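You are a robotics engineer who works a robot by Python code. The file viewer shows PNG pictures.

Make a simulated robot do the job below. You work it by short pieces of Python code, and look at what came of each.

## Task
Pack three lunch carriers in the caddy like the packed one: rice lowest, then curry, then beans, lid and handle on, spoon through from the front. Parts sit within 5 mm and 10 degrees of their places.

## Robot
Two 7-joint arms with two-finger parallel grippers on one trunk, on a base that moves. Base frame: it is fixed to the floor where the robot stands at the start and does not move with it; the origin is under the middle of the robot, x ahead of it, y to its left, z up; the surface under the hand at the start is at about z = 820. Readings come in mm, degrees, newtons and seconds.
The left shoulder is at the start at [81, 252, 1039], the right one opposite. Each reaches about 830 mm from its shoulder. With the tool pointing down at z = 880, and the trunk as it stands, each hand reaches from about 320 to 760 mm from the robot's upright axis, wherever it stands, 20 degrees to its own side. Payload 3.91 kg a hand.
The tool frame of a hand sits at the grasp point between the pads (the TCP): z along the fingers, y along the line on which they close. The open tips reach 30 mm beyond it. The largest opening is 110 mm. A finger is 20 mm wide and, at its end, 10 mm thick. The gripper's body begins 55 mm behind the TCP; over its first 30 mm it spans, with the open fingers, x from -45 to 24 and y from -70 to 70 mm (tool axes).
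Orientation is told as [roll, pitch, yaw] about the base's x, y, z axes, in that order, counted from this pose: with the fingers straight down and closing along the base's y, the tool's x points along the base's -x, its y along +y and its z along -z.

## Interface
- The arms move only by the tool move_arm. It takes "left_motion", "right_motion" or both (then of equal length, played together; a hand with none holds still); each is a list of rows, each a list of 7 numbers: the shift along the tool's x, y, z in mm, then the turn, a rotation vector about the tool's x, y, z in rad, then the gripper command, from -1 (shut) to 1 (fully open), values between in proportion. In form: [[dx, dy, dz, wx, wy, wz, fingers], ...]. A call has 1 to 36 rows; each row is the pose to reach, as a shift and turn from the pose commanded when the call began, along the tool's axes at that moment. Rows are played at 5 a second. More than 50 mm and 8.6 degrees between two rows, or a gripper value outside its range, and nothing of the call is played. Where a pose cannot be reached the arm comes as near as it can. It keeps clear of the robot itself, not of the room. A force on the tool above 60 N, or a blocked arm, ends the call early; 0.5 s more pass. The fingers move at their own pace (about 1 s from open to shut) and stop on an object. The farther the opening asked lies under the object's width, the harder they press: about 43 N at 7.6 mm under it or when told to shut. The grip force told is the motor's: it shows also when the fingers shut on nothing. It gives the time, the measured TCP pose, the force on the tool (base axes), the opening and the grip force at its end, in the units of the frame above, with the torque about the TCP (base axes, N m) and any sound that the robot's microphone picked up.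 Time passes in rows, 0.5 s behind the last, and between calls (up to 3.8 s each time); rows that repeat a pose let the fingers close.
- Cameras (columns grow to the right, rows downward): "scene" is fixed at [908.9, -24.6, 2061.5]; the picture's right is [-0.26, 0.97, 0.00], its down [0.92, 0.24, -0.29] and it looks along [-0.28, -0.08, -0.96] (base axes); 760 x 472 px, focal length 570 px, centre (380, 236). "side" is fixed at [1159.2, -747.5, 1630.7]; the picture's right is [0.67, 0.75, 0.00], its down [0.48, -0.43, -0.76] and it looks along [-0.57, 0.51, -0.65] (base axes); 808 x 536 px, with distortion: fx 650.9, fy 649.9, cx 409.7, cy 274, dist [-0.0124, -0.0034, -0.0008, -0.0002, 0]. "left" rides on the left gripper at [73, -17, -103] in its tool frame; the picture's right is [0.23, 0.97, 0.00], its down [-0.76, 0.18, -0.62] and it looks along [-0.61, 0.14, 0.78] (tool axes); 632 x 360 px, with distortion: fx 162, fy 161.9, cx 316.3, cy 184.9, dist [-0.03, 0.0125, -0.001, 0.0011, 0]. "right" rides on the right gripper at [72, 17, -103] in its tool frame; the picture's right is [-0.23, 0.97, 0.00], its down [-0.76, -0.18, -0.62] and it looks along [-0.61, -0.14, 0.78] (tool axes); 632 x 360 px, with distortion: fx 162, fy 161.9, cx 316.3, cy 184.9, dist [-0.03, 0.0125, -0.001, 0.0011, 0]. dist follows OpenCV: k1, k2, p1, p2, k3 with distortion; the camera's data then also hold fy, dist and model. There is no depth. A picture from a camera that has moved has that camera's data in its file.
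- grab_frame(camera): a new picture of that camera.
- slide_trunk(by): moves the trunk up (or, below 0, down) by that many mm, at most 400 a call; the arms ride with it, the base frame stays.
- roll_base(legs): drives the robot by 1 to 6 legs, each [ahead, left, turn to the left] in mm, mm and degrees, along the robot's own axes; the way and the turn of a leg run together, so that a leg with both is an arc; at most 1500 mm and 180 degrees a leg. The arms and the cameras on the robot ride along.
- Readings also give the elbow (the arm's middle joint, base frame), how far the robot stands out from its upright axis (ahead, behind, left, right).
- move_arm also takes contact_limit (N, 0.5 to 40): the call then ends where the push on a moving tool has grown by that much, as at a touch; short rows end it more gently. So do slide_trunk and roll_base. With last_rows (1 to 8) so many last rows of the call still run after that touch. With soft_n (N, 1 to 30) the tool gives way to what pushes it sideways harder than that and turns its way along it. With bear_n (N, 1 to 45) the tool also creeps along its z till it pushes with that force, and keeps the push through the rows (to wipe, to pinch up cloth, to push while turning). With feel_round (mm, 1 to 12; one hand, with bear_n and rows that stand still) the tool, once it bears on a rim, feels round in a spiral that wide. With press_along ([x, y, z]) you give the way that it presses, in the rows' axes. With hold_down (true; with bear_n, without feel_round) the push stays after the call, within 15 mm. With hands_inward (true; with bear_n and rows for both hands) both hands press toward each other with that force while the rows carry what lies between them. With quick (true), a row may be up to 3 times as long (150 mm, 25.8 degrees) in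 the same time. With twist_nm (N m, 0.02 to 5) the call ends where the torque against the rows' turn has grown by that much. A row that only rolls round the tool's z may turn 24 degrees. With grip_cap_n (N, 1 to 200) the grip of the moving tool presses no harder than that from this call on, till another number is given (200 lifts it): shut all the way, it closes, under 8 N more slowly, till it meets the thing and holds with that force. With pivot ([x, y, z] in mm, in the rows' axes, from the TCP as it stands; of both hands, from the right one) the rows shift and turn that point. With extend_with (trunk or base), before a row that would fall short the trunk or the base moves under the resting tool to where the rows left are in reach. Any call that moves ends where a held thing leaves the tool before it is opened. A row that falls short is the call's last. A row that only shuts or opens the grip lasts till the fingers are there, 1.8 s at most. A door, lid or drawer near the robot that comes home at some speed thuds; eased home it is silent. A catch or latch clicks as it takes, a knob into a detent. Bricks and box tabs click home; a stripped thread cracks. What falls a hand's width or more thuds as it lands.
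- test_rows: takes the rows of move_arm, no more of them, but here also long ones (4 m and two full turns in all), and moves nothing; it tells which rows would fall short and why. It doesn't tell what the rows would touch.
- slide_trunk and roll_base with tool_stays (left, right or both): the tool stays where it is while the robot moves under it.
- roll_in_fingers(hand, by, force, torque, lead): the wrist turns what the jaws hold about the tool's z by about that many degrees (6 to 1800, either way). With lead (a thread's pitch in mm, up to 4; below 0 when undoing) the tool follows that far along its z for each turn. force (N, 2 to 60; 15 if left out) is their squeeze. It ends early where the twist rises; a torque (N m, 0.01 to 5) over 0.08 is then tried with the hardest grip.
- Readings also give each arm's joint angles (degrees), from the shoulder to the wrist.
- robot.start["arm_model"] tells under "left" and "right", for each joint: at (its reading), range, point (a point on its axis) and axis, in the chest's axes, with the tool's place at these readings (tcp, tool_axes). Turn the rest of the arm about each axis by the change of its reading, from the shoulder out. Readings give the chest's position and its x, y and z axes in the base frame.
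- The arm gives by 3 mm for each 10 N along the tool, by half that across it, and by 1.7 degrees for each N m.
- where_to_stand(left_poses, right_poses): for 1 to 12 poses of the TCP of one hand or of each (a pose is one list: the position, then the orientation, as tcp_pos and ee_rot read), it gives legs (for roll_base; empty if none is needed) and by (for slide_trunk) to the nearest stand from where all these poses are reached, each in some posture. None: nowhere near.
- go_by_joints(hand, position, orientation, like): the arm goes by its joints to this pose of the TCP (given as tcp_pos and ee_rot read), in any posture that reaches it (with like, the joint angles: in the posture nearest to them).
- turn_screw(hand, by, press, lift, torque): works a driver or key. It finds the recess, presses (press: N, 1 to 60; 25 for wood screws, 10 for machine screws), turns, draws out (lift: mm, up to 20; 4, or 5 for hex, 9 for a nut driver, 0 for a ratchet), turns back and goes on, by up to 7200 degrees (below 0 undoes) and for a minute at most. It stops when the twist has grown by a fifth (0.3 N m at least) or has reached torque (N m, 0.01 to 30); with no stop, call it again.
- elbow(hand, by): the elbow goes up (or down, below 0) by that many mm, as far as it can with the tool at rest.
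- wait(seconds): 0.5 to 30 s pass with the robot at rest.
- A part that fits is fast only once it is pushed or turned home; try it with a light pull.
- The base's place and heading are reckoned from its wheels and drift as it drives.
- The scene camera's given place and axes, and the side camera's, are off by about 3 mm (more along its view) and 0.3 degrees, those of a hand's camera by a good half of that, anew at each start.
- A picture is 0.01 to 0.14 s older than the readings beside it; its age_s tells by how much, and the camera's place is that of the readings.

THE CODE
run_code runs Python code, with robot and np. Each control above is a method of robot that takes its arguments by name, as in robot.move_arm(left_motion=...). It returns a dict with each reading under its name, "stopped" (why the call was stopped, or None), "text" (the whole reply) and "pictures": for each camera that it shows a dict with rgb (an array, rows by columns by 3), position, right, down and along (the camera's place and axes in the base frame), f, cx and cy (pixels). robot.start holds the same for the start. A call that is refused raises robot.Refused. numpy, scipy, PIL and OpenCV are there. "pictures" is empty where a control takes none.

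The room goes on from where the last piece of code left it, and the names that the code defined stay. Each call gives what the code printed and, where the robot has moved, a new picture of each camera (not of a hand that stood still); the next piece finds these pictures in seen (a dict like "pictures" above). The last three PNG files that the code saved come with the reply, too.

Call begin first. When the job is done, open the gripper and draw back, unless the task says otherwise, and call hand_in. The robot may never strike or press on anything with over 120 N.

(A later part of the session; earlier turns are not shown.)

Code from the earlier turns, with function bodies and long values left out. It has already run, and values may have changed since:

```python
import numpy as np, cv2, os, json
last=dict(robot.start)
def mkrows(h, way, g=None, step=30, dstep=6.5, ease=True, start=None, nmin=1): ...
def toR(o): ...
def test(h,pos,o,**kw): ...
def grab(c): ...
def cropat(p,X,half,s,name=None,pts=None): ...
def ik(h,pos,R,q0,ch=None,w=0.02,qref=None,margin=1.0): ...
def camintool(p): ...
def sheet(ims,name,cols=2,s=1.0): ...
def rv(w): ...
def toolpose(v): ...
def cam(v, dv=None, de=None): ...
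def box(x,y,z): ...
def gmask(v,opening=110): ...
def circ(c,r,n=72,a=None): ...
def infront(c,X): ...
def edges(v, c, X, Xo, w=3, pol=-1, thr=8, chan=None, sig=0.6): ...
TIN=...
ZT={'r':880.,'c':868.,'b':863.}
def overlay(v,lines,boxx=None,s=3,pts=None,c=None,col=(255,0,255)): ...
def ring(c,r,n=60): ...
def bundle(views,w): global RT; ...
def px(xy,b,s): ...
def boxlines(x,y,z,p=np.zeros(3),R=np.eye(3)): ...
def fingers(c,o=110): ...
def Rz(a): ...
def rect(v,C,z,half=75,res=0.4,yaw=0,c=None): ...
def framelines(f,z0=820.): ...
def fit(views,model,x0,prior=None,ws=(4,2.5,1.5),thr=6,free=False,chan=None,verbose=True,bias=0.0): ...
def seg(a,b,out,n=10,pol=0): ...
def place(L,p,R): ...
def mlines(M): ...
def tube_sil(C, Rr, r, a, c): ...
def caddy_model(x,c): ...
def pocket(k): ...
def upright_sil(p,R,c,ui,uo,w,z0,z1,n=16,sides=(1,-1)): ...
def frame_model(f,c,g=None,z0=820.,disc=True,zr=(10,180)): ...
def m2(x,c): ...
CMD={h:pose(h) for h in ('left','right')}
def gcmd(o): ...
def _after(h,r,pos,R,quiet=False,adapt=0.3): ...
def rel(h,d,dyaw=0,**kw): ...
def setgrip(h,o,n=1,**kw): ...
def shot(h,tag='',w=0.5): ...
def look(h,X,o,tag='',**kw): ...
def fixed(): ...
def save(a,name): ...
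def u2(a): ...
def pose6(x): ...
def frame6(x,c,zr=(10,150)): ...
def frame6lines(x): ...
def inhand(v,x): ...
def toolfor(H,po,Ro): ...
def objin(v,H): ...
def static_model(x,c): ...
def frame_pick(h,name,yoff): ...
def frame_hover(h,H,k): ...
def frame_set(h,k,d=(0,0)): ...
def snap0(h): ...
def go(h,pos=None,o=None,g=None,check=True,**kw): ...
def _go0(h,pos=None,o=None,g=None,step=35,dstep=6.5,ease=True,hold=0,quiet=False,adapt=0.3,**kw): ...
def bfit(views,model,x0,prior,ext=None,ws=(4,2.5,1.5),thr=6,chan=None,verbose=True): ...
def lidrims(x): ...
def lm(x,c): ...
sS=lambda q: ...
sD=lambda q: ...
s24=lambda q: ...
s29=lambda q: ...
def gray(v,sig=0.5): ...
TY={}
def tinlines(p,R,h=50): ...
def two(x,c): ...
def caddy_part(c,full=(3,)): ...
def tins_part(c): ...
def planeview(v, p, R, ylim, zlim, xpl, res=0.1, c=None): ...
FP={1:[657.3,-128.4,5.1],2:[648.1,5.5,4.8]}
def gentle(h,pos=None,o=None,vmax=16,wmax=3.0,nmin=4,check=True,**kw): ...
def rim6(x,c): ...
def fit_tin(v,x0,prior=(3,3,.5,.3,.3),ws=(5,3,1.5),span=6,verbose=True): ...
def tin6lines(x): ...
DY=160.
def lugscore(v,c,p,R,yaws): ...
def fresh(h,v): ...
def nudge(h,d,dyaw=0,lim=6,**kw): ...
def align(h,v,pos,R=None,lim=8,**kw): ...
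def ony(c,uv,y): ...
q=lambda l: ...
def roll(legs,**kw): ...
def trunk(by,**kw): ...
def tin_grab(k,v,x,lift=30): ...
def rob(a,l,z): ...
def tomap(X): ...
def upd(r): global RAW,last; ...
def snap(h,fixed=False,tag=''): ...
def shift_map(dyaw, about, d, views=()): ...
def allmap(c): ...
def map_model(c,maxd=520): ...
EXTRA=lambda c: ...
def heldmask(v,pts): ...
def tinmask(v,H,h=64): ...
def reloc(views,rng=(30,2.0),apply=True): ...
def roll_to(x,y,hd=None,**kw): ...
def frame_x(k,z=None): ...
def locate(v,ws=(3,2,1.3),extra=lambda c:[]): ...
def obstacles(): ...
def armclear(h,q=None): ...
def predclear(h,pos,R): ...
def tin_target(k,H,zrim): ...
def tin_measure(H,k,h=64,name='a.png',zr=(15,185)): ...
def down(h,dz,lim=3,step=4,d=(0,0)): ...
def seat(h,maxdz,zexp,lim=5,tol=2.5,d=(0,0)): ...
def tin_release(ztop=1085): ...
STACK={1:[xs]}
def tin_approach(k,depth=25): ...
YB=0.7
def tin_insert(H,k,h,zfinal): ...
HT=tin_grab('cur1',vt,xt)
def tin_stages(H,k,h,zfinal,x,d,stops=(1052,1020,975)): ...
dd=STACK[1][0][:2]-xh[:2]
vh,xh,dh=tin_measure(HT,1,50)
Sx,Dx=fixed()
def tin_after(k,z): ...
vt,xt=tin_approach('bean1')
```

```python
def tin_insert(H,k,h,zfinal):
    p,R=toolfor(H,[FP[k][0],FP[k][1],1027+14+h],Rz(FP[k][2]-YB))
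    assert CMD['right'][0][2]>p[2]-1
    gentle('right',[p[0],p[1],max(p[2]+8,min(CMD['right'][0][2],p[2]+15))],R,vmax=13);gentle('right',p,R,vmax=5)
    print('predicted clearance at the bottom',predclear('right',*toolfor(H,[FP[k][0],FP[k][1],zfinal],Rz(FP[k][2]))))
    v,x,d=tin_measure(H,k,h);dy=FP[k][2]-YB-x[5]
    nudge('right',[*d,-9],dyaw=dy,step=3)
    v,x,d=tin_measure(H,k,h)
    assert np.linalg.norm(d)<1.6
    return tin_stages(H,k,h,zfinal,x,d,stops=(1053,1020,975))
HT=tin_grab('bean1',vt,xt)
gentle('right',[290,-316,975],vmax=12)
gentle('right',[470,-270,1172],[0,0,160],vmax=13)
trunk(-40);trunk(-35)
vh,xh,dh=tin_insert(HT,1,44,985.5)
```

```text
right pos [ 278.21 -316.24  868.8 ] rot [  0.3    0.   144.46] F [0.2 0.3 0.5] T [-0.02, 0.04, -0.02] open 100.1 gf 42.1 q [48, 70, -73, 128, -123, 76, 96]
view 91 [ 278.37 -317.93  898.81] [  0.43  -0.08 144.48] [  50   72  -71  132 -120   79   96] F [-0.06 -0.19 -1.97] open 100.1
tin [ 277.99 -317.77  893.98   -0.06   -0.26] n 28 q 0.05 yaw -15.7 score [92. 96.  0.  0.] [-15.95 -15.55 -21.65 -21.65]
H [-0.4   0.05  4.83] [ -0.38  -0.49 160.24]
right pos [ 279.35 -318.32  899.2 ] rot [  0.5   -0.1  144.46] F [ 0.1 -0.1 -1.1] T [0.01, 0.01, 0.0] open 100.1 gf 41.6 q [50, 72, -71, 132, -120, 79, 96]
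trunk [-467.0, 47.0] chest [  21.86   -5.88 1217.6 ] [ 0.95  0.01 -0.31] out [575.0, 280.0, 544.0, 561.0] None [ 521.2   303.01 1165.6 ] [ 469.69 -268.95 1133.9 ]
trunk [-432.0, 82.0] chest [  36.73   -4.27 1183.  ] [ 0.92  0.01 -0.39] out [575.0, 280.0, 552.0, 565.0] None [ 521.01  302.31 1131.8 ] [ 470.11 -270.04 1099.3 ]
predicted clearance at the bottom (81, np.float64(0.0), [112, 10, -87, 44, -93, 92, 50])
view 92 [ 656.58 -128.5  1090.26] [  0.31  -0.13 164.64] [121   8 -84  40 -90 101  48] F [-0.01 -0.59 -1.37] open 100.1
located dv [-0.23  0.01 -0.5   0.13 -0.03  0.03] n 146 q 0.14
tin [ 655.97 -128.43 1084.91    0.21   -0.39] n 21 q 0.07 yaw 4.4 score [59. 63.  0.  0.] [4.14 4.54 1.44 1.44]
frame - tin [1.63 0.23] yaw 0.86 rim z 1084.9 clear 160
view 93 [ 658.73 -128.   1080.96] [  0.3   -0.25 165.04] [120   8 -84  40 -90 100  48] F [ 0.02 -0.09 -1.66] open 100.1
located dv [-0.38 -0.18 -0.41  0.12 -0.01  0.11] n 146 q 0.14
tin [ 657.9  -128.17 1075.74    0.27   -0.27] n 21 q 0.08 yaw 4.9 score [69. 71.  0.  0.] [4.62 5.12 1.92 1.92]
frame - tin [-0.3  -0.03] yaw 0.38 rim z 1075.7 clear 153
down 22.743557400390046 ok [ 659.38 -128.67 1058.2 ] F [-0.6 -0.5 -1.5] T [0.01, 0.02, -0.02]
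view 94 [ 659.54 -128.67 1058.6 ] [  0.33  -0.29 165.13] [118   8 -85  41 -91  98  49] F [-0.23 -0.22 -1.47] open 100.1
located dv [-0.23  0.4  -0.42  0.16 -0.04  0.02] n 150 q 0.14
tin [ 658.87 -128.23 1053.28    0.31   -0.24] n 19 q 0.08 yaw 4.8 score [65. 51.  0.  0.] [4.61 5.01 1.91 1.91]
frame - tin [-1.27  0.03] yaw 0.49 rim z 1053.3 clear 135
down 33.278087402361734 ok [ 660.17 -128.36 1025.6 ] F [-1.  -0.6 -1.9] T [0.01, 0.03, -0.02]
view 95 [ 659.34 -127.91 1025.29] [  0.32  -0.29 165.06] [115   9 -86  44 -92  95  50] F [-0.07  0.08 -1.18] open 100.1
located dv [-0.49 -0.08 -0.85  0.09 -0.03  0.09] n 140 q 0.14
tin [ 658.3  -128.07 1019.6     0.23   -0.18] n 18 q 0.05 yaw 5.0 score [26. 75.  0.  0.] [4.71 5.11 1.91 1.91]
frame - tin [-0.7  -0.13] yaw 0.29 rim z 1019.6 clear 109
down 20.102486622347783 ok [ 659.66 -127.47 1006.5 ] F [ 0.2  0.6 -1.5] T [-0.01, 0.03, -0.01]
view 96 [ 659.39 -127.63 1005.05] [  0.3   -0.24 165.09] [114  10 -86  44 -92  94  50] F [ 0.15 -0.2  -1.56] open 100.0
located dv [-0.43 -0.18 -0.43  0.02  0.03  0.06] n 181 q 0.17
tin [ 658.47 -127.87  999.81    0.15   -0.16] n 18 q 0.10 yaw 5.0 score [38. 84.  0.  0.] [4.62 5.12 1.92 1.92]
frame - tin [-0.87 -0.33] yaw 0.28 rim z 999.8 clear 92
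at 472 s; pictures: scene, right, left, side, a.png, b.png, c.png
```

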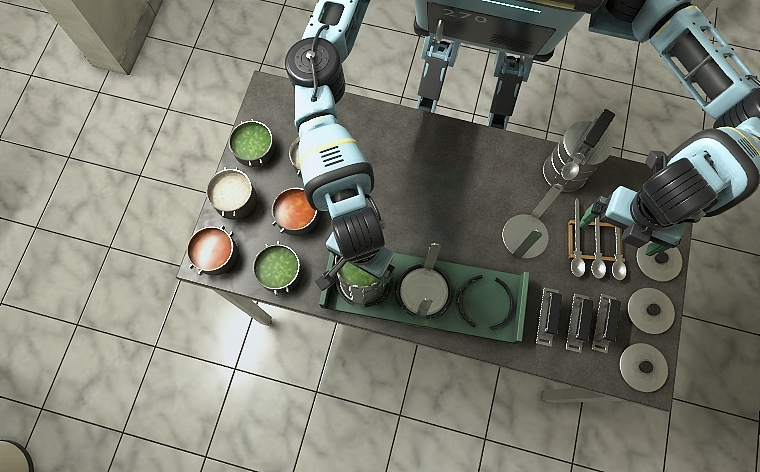

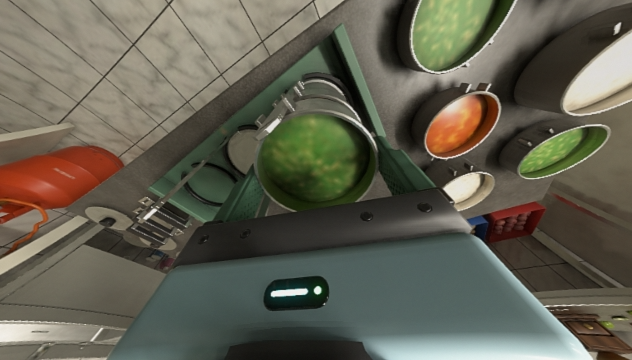

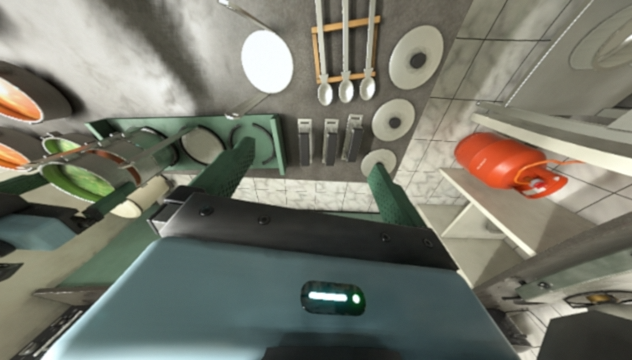

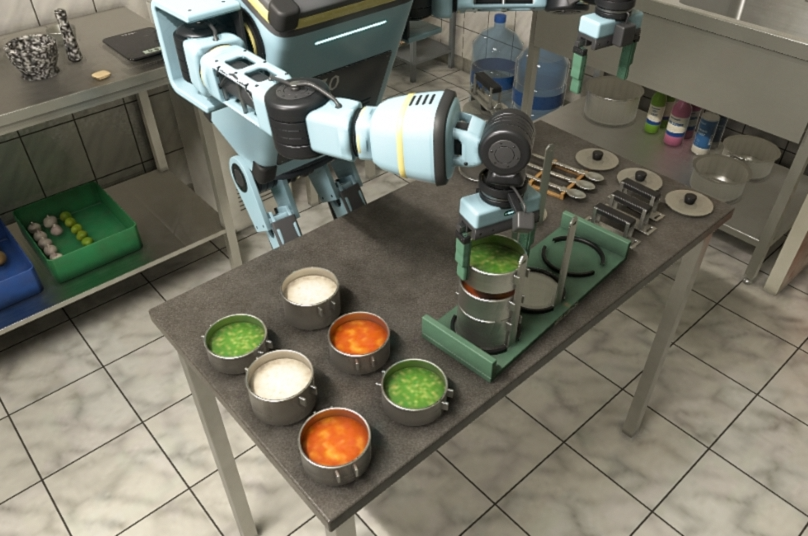

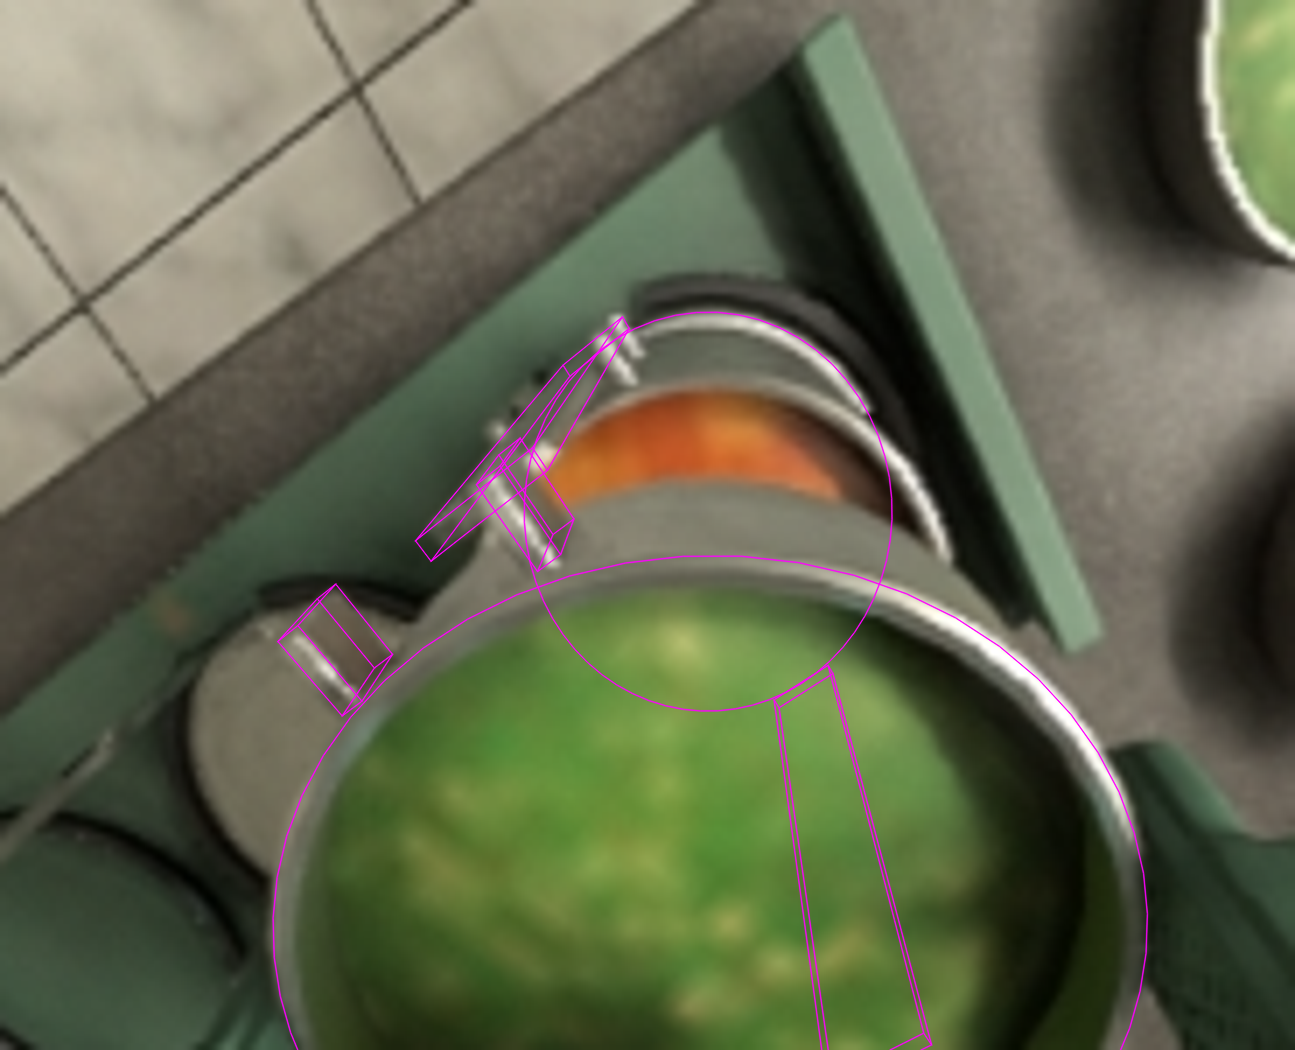

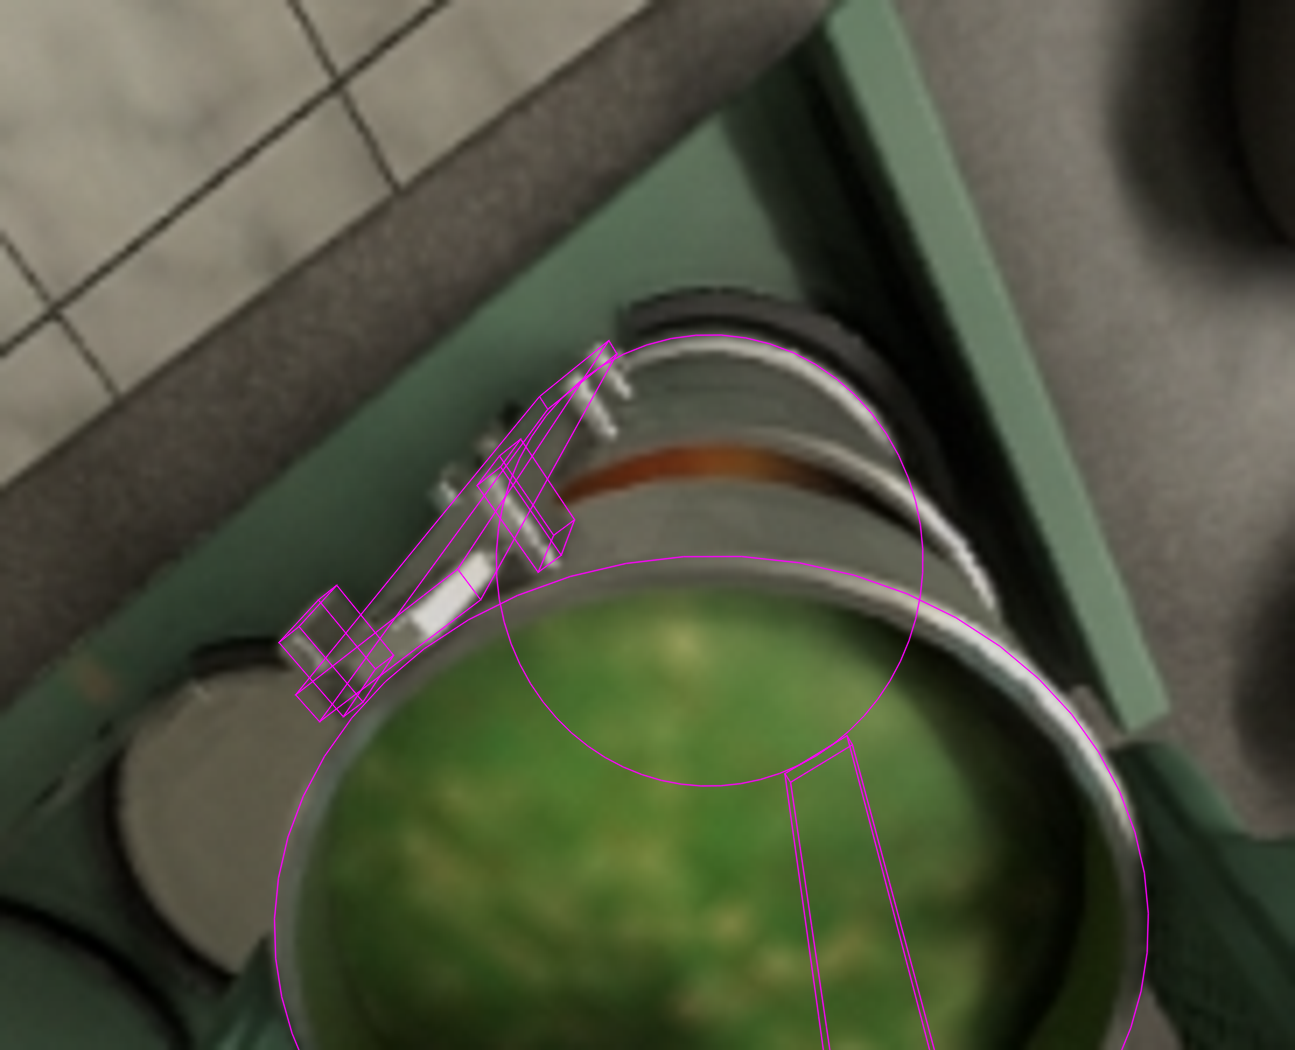

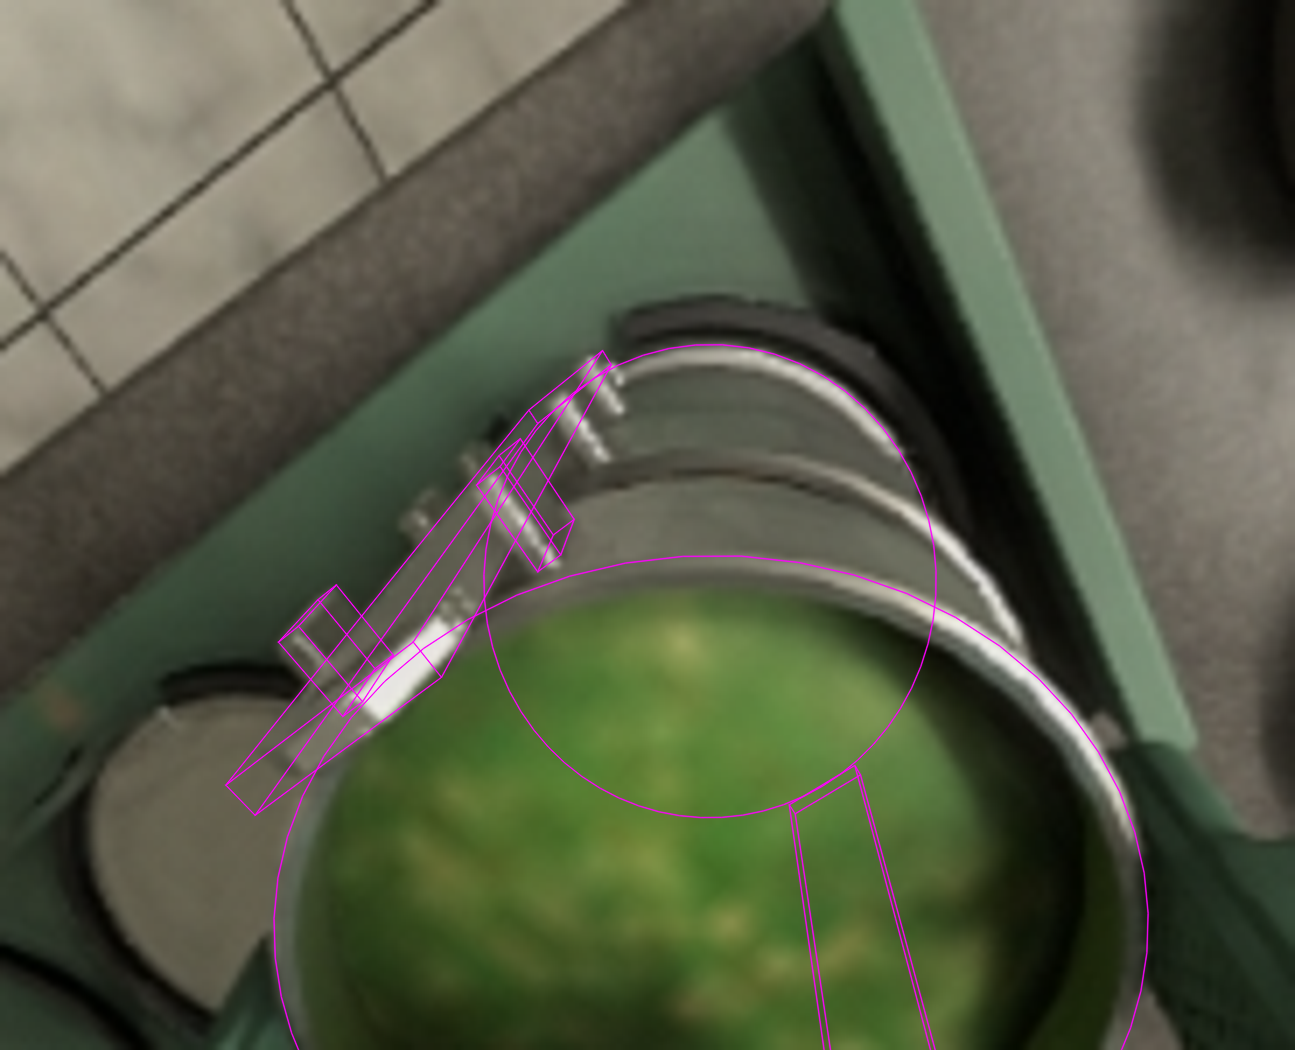

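```python
def tin_finish(H,k,x,zf):
    tgt=STACK[k][-1][:2] if STACK.get(k) else np.array(FP[k][:2])
    dd=(tgt+np.array(FP[k][:2]))/2-x[:2] if STACK.get(k) else tgt-x[:2]
    if STACK.get(k): dd=tgt*0.75+np.array(FP[k][:2])*0.25-x[:2]
    good=seat('right',x[2]-zf+6,zf+H[0][2],d=dd*0.8,tol=2.2)
    assert good,'not seated at the expected height'
    return tin_after(k,zf)
xs=tin_finish(HT,1,xh,985.3)
Sx,Dx=fixed();save(overlay(Dx,[],(440,210,550,370),7),'b.png')
```

```text
down 20.510910605045865 TOUCH [ 657.17 -128.22  990.9 ] F [-0.8  0.8 -0.7] T [-0.03, 0.02, 0.0]
rest at z 990.9 (expected 990.1) mean F [-0.39, 0.81, 0.62] T [-0.03, 0.03, 0.0]
right pos [ 657.17 -128.12  990.9 ] rot [  0.4    0.   164.96] F [-0.9 -0.1  0. ] T [-0.01, -0.02, -0.05] open 110.0 gf 0.0 q [112, 10, -86, 46, -93, 92, 51]
view 97 [ 657.92 -129.2  1084.77] [  0.36   0.03 165.03] [120   8 -84  40 -90 100  48] F [-0.26  0.04  0.06] open 110.0
located dv [-0.59  0.27 -0.48  0.2   0.02  0.14] n 146 q 0.14
tin [ 656.41 -129.87  986.02    0.29   -0.38] n 74 q 0.14 yaw 6.1 score [-2. 76.  2. 52.] [5.7 6.1 0.4 6.3]
at 482 s; pictures: scene, right, side, c.png, b.png
```

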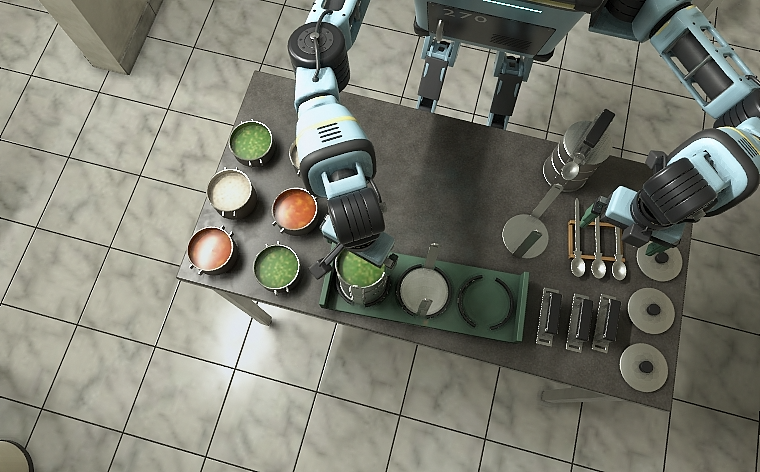

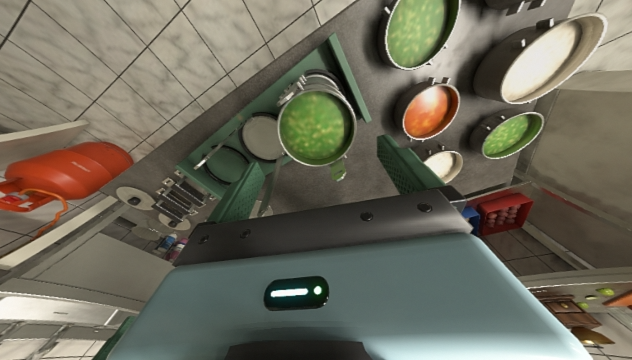

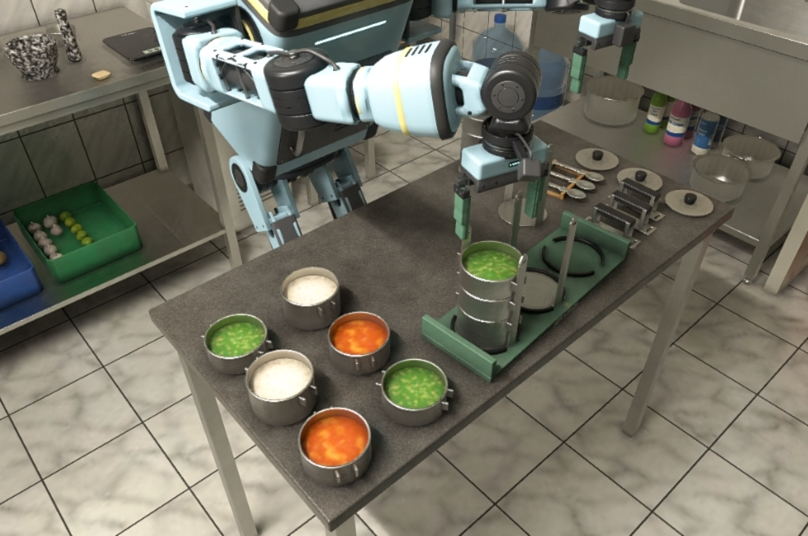

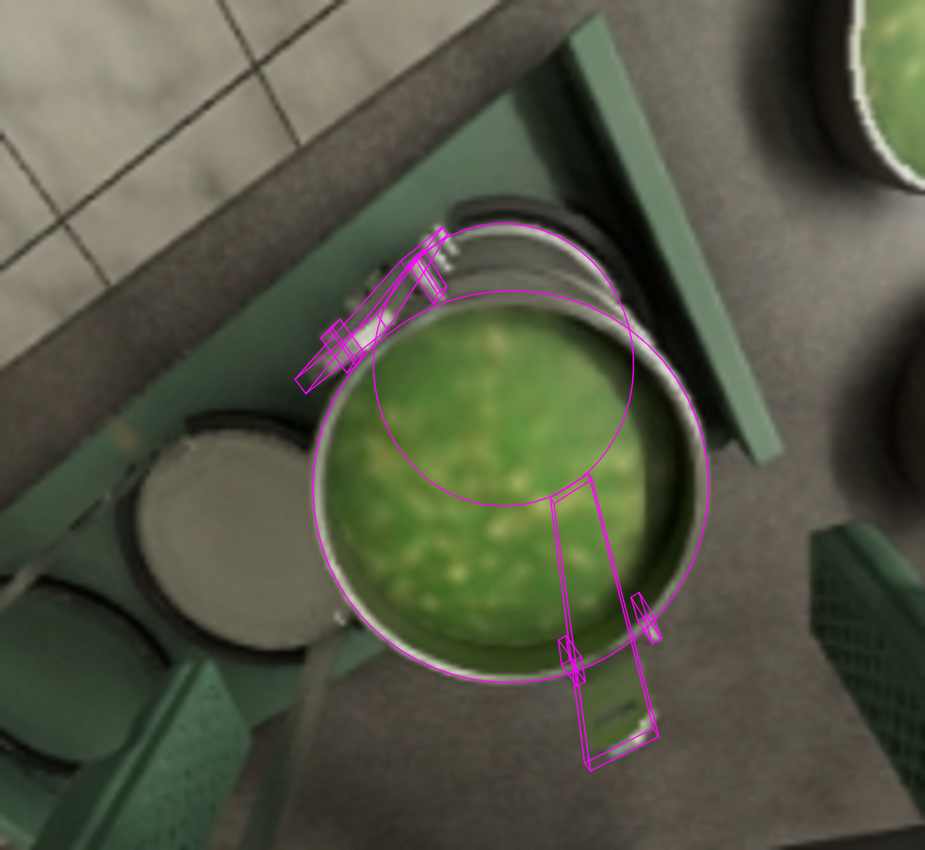

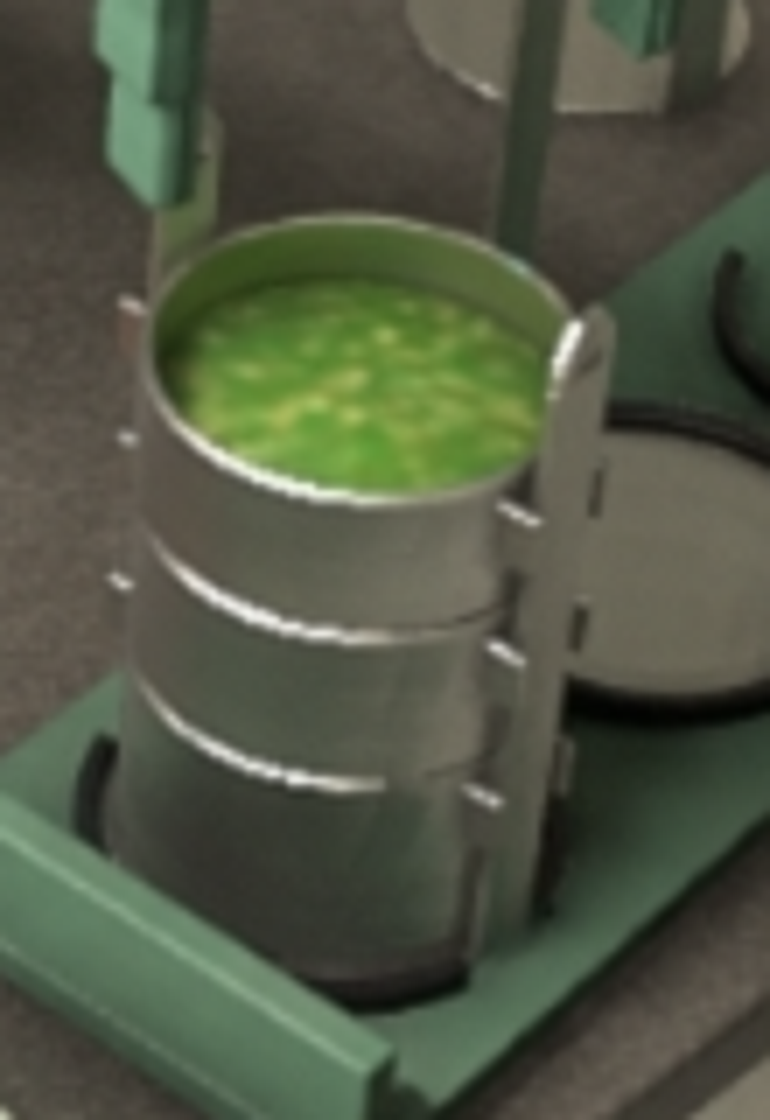

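```python
go('right',[500,-260,1090],[0,0,160])
go('right',[425,-312,985],[0,0,156])
vt,xt=tin_approach('rice2')
HT=tin_grab('rice2',vt,xt)
gentle('right',[420,-310,990],vmax=12)
gentle('right',[490,-230,1130],[0,0,160],vmax=14)
print(last['left_tcp_pos'],last['left_elbow'],last['chest position'])
```

```text
view 98 [ 414.46 -316.6   944.81] [  0.12   0.15 156.27] [103  68 -86 122 -96  88  79] F [-0.37 -0.06  0.1 ] open 110.0
tin [ 413.7  -316.89  882.98    0.1     0.  ] n 81 q 0.08 yaw -4.1 score [103. 107.   2.   2.] [-4.15 -3.95 -4.15  2.25]
align by [ -0.77  -0.28 -26.36] [ 0.17  0.08 -0.17]
view 99 [ 412.12 -319.19  918.92] [ -0.17  -0.14 155.99] [100  68 -87 122 -99  85  79] F [-0.22  0.06  0.03] open 110.0
tin [ 413.83 -316.49  882.94    0.16    0.06] n 77 q 0.08 yaw -4.1 score [102. 107.   0.  -1.] [-4.3 -4.  -2.8 -0.1]
align by [ 1.71  2.7  -0.48] [0. 0. 0.]
Traceback (most recent call last):
  File "code72", line 4, in <module>
    vt,xt=tin_approach('rice2')
          ~~~~~~~~~~~~^^^^^^^^^
  File "code63", line 11, in tin_approach
    r=align(h,v,[*x[:2],zr+36],lim=3);r=rel(h,[0,0,-6-depth],step=5,ease=False,contact_limit=4)
  File "code41", line 12, in align
    assert np.linalg.norm(d[:2])<=lim and np.linalg.norm(w)<5,'correction too large'
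           ^^^^^^^^^^^^^^^^^^^^^^^^^^^^^^^^^^^^^^^^^^^^^^^^^^
AssertionError: correction too large
at 489 s; pictures: scene, right, side, a.png
```

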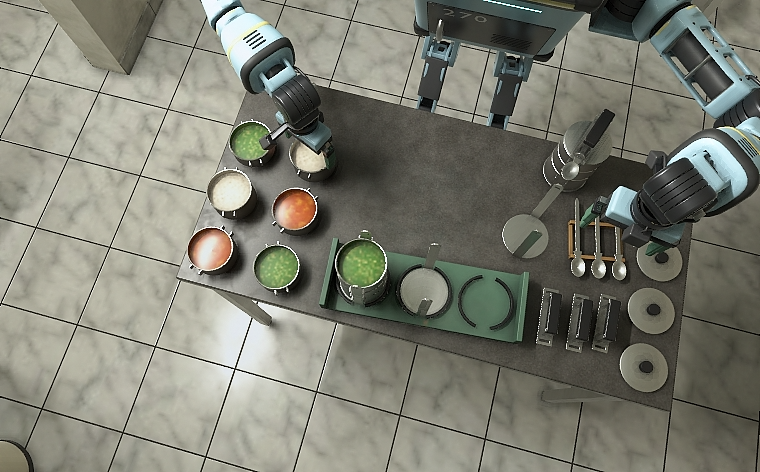

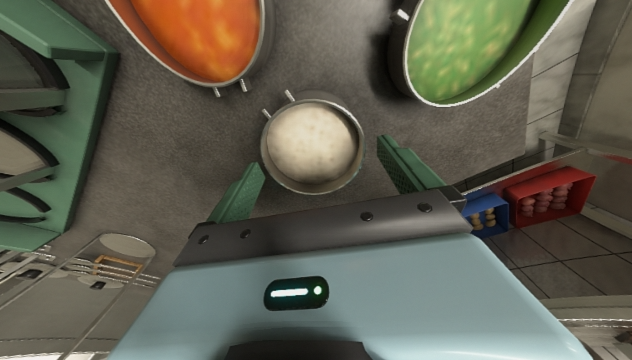

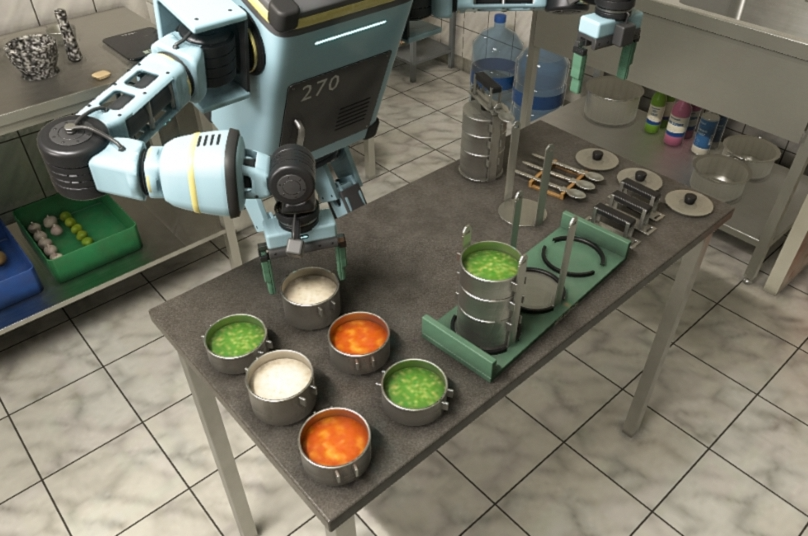

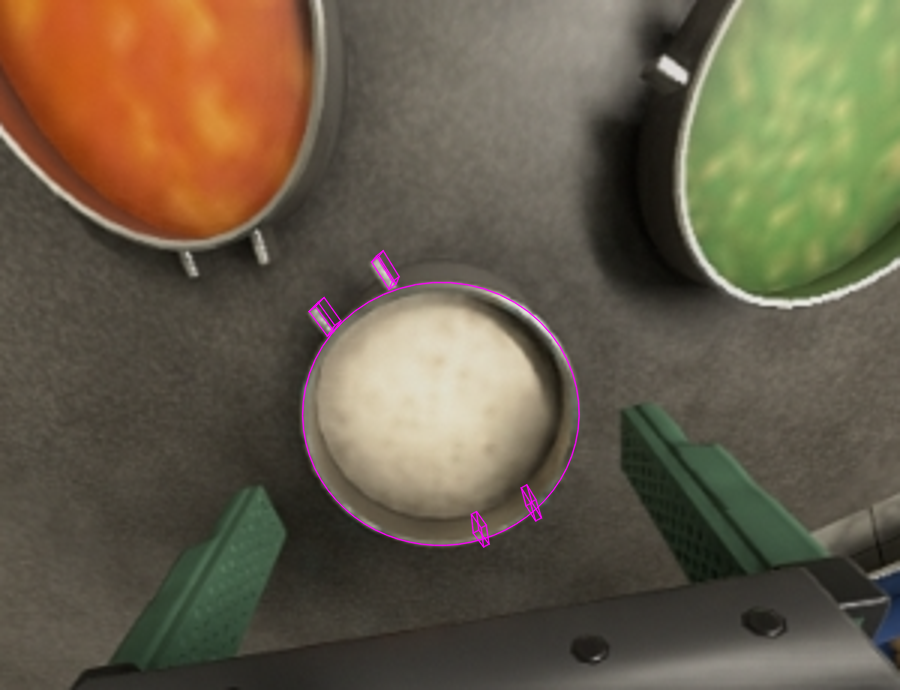

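```python
def tin_straddle(k,xy,yaw,depth=25):
    h='right';zr=ZT[k[0]]
    for i in range(3):
        v=shot(h);x=fit_tin(v,[*xy,zr,0,0,yaw]);assert fit_tin.n>35
        d=x[:2]-cam(v)['tool'][0][:2]
        if np.linalg.norm(d)<1.5 or i==2: break
        align(h,v,[*x[:2],zr+36],lim=5)
    assert np.linalg.norm(d)<2.5
    dz=cam(v)['tool'][0][2]-(zr+30-depth)
    r=rel(h,[*(d*0.6),-dz],step=5,ease=False,contact_limit=4,check=False);assert r['ok'],'touched'
    v=shot(h);x=fit_tin(v,[*x[:2],zr,0,0,yaw]);print('tool - tin',cam(v)['tool'][0]-x[:3])
    save(overlay(v,tin6lines(x),(170,30,470,260),3),'b.png')
    return v,x
def tin_approach(k,depth=25):
    h='right';zr=ZT[k[0]];C=np.array(TIN[k])
    v=look(h,[*C,zr+62],[0,0,TY[k]+DY],g=1.0)
    x=fit_tin(v,[*C,zr,0,0,TY[k]]);save(overlay(v,tin6lines(x),(170,0,470,230),3),'a.png')
    assert fit_tin.n>40 and np.linalg.norm(x[:2]-C)<4.5 and abs(x[5]-TY[k])<2.5,'tin not where expected'
    yaw=(x[5]+TY[k])/2
    align(h,v,[*x[:2],zr+36],[0,0,yaw+DY],step=10)
    return tin_straddle(k,x[:2],yaw,depth)
vt,xt=tin_straddle('rice2',TIN['rice2'],-4)
HT=tin_grab('rice2',vt,xt)
gentle('right',[420,-310,990],vmax=12)
gentle('right',[490,-230,1130],[0,0,160],vmax=14)
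print(last['left_tcp_pos'],last['left_elbow'],last['chest position'])
```

```text
view 100 [ 412.26 -319.23  918.99] [ -0.18  -0.14 155.99] [100  68 -87 122 -99  85  79] F [-0.01  0.03 -0.2 ] open 110.0
tin [ 413.96 -316.6   882.98    0.14    0.02] n 79 q 0.07 yaw -4.2 score [101.  98.   1.  -1.] [-4.3 -4.1 -4.3 -4.4]
align by [ 1.7   2.63 -0.54] [0. 0. 0.]
view 101 [ 413.91 -315.9   919.33] [ -0.09  -0.15 156.01] [100  67 -87 121 -99  85  79] F [ 0.13 -0.39 -0.03] open 110.0
tin [ 413.5  -316.46  883.32    0.11    0.08] n 78 q 0.11 yaw -4.2 score [110. 115.  -1.  -1.] [-4.3 -4.1 -9.7 -0.5]
view 102 [ 415.17 -315.02  885.27] [ -0.19  -0.2  156.01] [  98   66  -91  120 -102   81   79] F [ 0.06 -0.56 -0.19] open 110.0
tin [ 413.69 -315.56  882.81   -0.02   -0.04] n 35 q 0.08 yaw -4.4 score [104. 100.   0.   0.] [ -4.5  -4.2 -10.  -10. ]
tool - tin [1.48 0.55 2.46]
right pos [ 412.33 -316.12  886.4 ] rot [ -0.2   -0.1  155.96] F [-0.6  0.3  0.4] T [0.0, 0.01, 0.02] open 100.1 gf 41.1 q [98, 66, -91, 120, -102, 81, 79]
view 103 [ 412.88 -314.57  915.74] [ -0.14  -0.06 155.94] [101  67 -88 122 -99  84  80] F [-0.69 -0.03 -3.84] open 100.1
tin [ 414.07 -315.07  913.49   -0.39   -0.22] n 36 q 0.04 yaw -4.4 score [88. 90.  0.  0.] [ -4.5  -4.2 -10.4 -10.4]
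H [ 1.29 -0.02  2.24] [  0.52  -0.26 160.34]
right pos [ 412.39 -314.22  915.5 ] rot [ -0.2   -0.1  155.96] F [-0.6  0.1 -3.5] T [-0.03, 0.02, -0.02] open 100.1 gf 41.4 q [101, 67, -88, 122, -99, 84, 80]
[ 522.23  301.33 1130.8 ] [ 298.06  470.52 1195.5 ] [  36.35   -5.38 1185.  ]
at 505 s; pictures: scene, right, side, b.png, c.png
```

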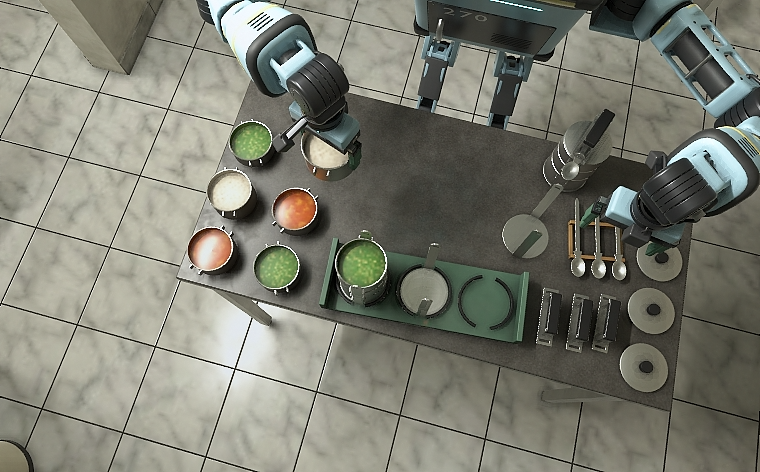

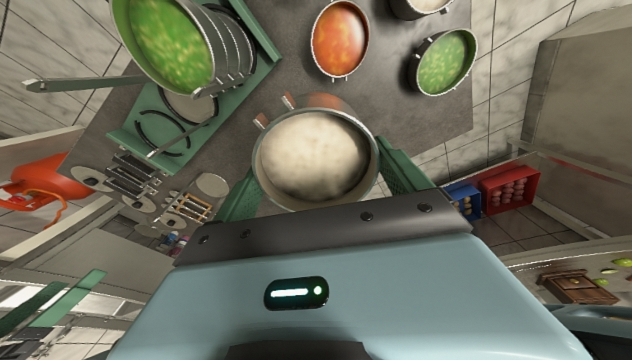

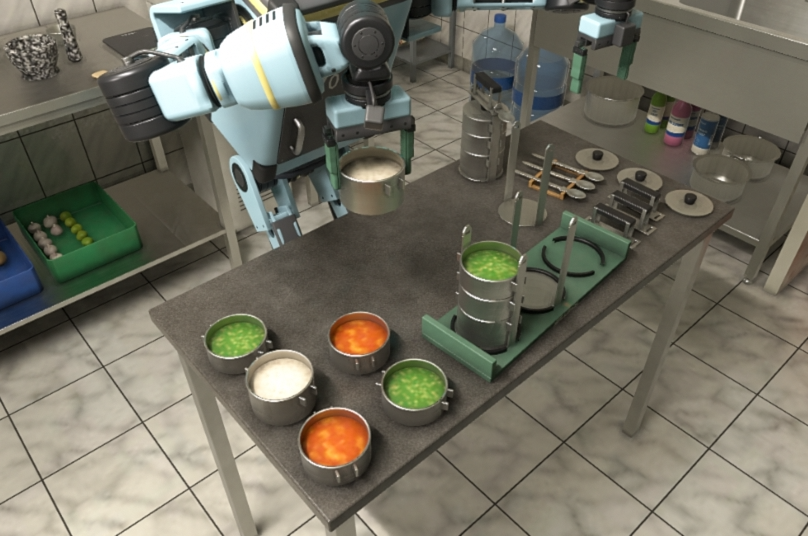

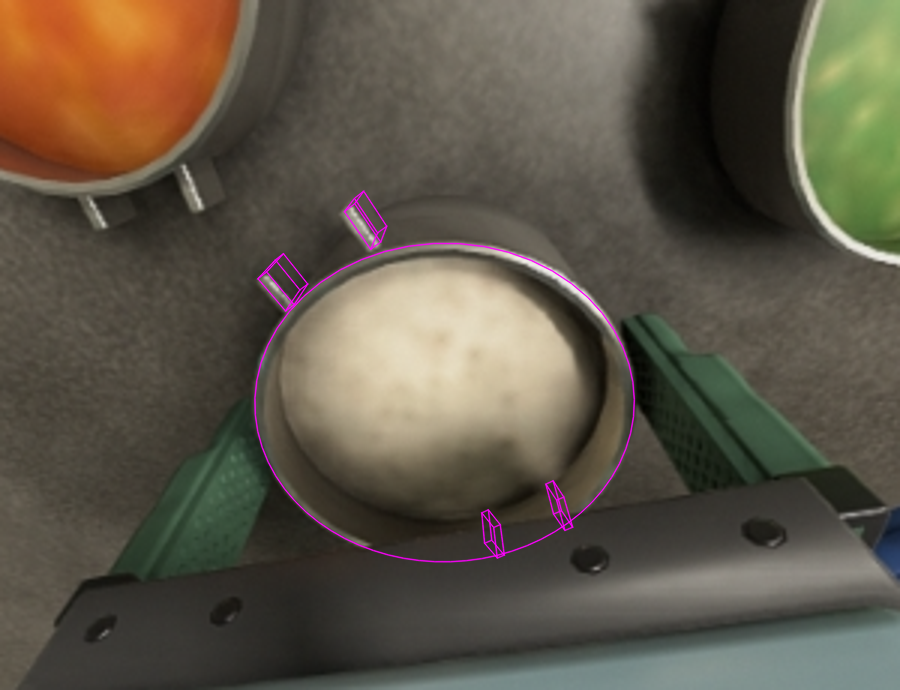

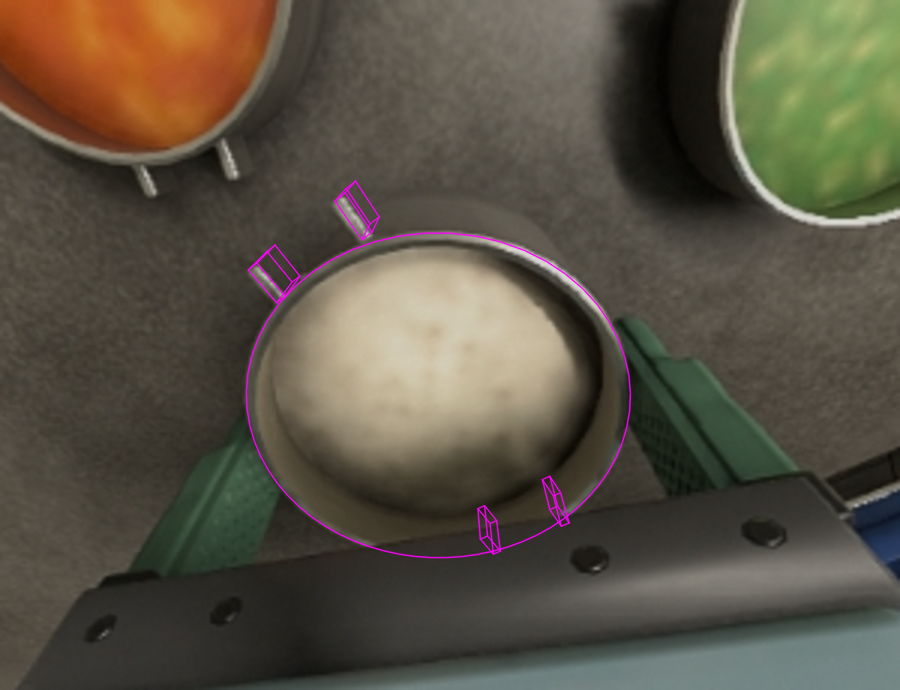

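```python
roll_to(90,10,10)
vl=shot('left')
gentle('right',[560,-200,1130],[0,0,165]);vr=shot('right');tinmask(vr,HT)
y=reloc([vl,vr],rng=(15,2))
sheet([overlay(w,allmap(cam(w)),(0,0,632,240),2.0) for w in (vl,vr)],'a.png',1)
for k in (2,3):
    for z in (1110,903): print(k,z,predclear('right',[*pocket(k),z],[0,0,165]),test('right',[*pocket(k),z],[0,0,165])[:90])
```

```text
base [88.88 18.69  9.86] stopped None out [576.0, 280.0, 552.0, 536.0]
view 104 [ 549.41  405.37 1130.09] [ 0.01 -0.05 -0.45] [ 113   46  -65   90   90 -115   34] F [ 0.4  -0.12  0.11] open 110.0
view 105 [ 562.49 -199.8  1129.9 ] [ -0.21  -0.09 165.18] [127  60 -82 113 -75 106  81] F [-0.1  -0.05 -3.43] open 100.1
coarse [0. 0. 0.] 4074 median 257
map seen at [-0.63 -0.96  0.16]
ODO 1.0 [-9.91  3.11  0.  ] base [89.71 19.75  9.8 ]
2 1110 (165, np.float64(0.0), [124, 22, -86, 80, -81, 100, 84]) every row is in reach
2 903 (4, np.float64(0.0), [105, 23, -94, 82, -96, 83, 85]) every row is in reach
3 1110 (168, np.float64(0.0), [125, -1, -87, 57, -81, 99, 84]) every row is in reach
3 903 (4, np.float64(0.0), [106, 0, -95, 60, -93, 82, 85]) every row is in reach
at 509 s; pictures: scene, right, left, side, a.png
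```

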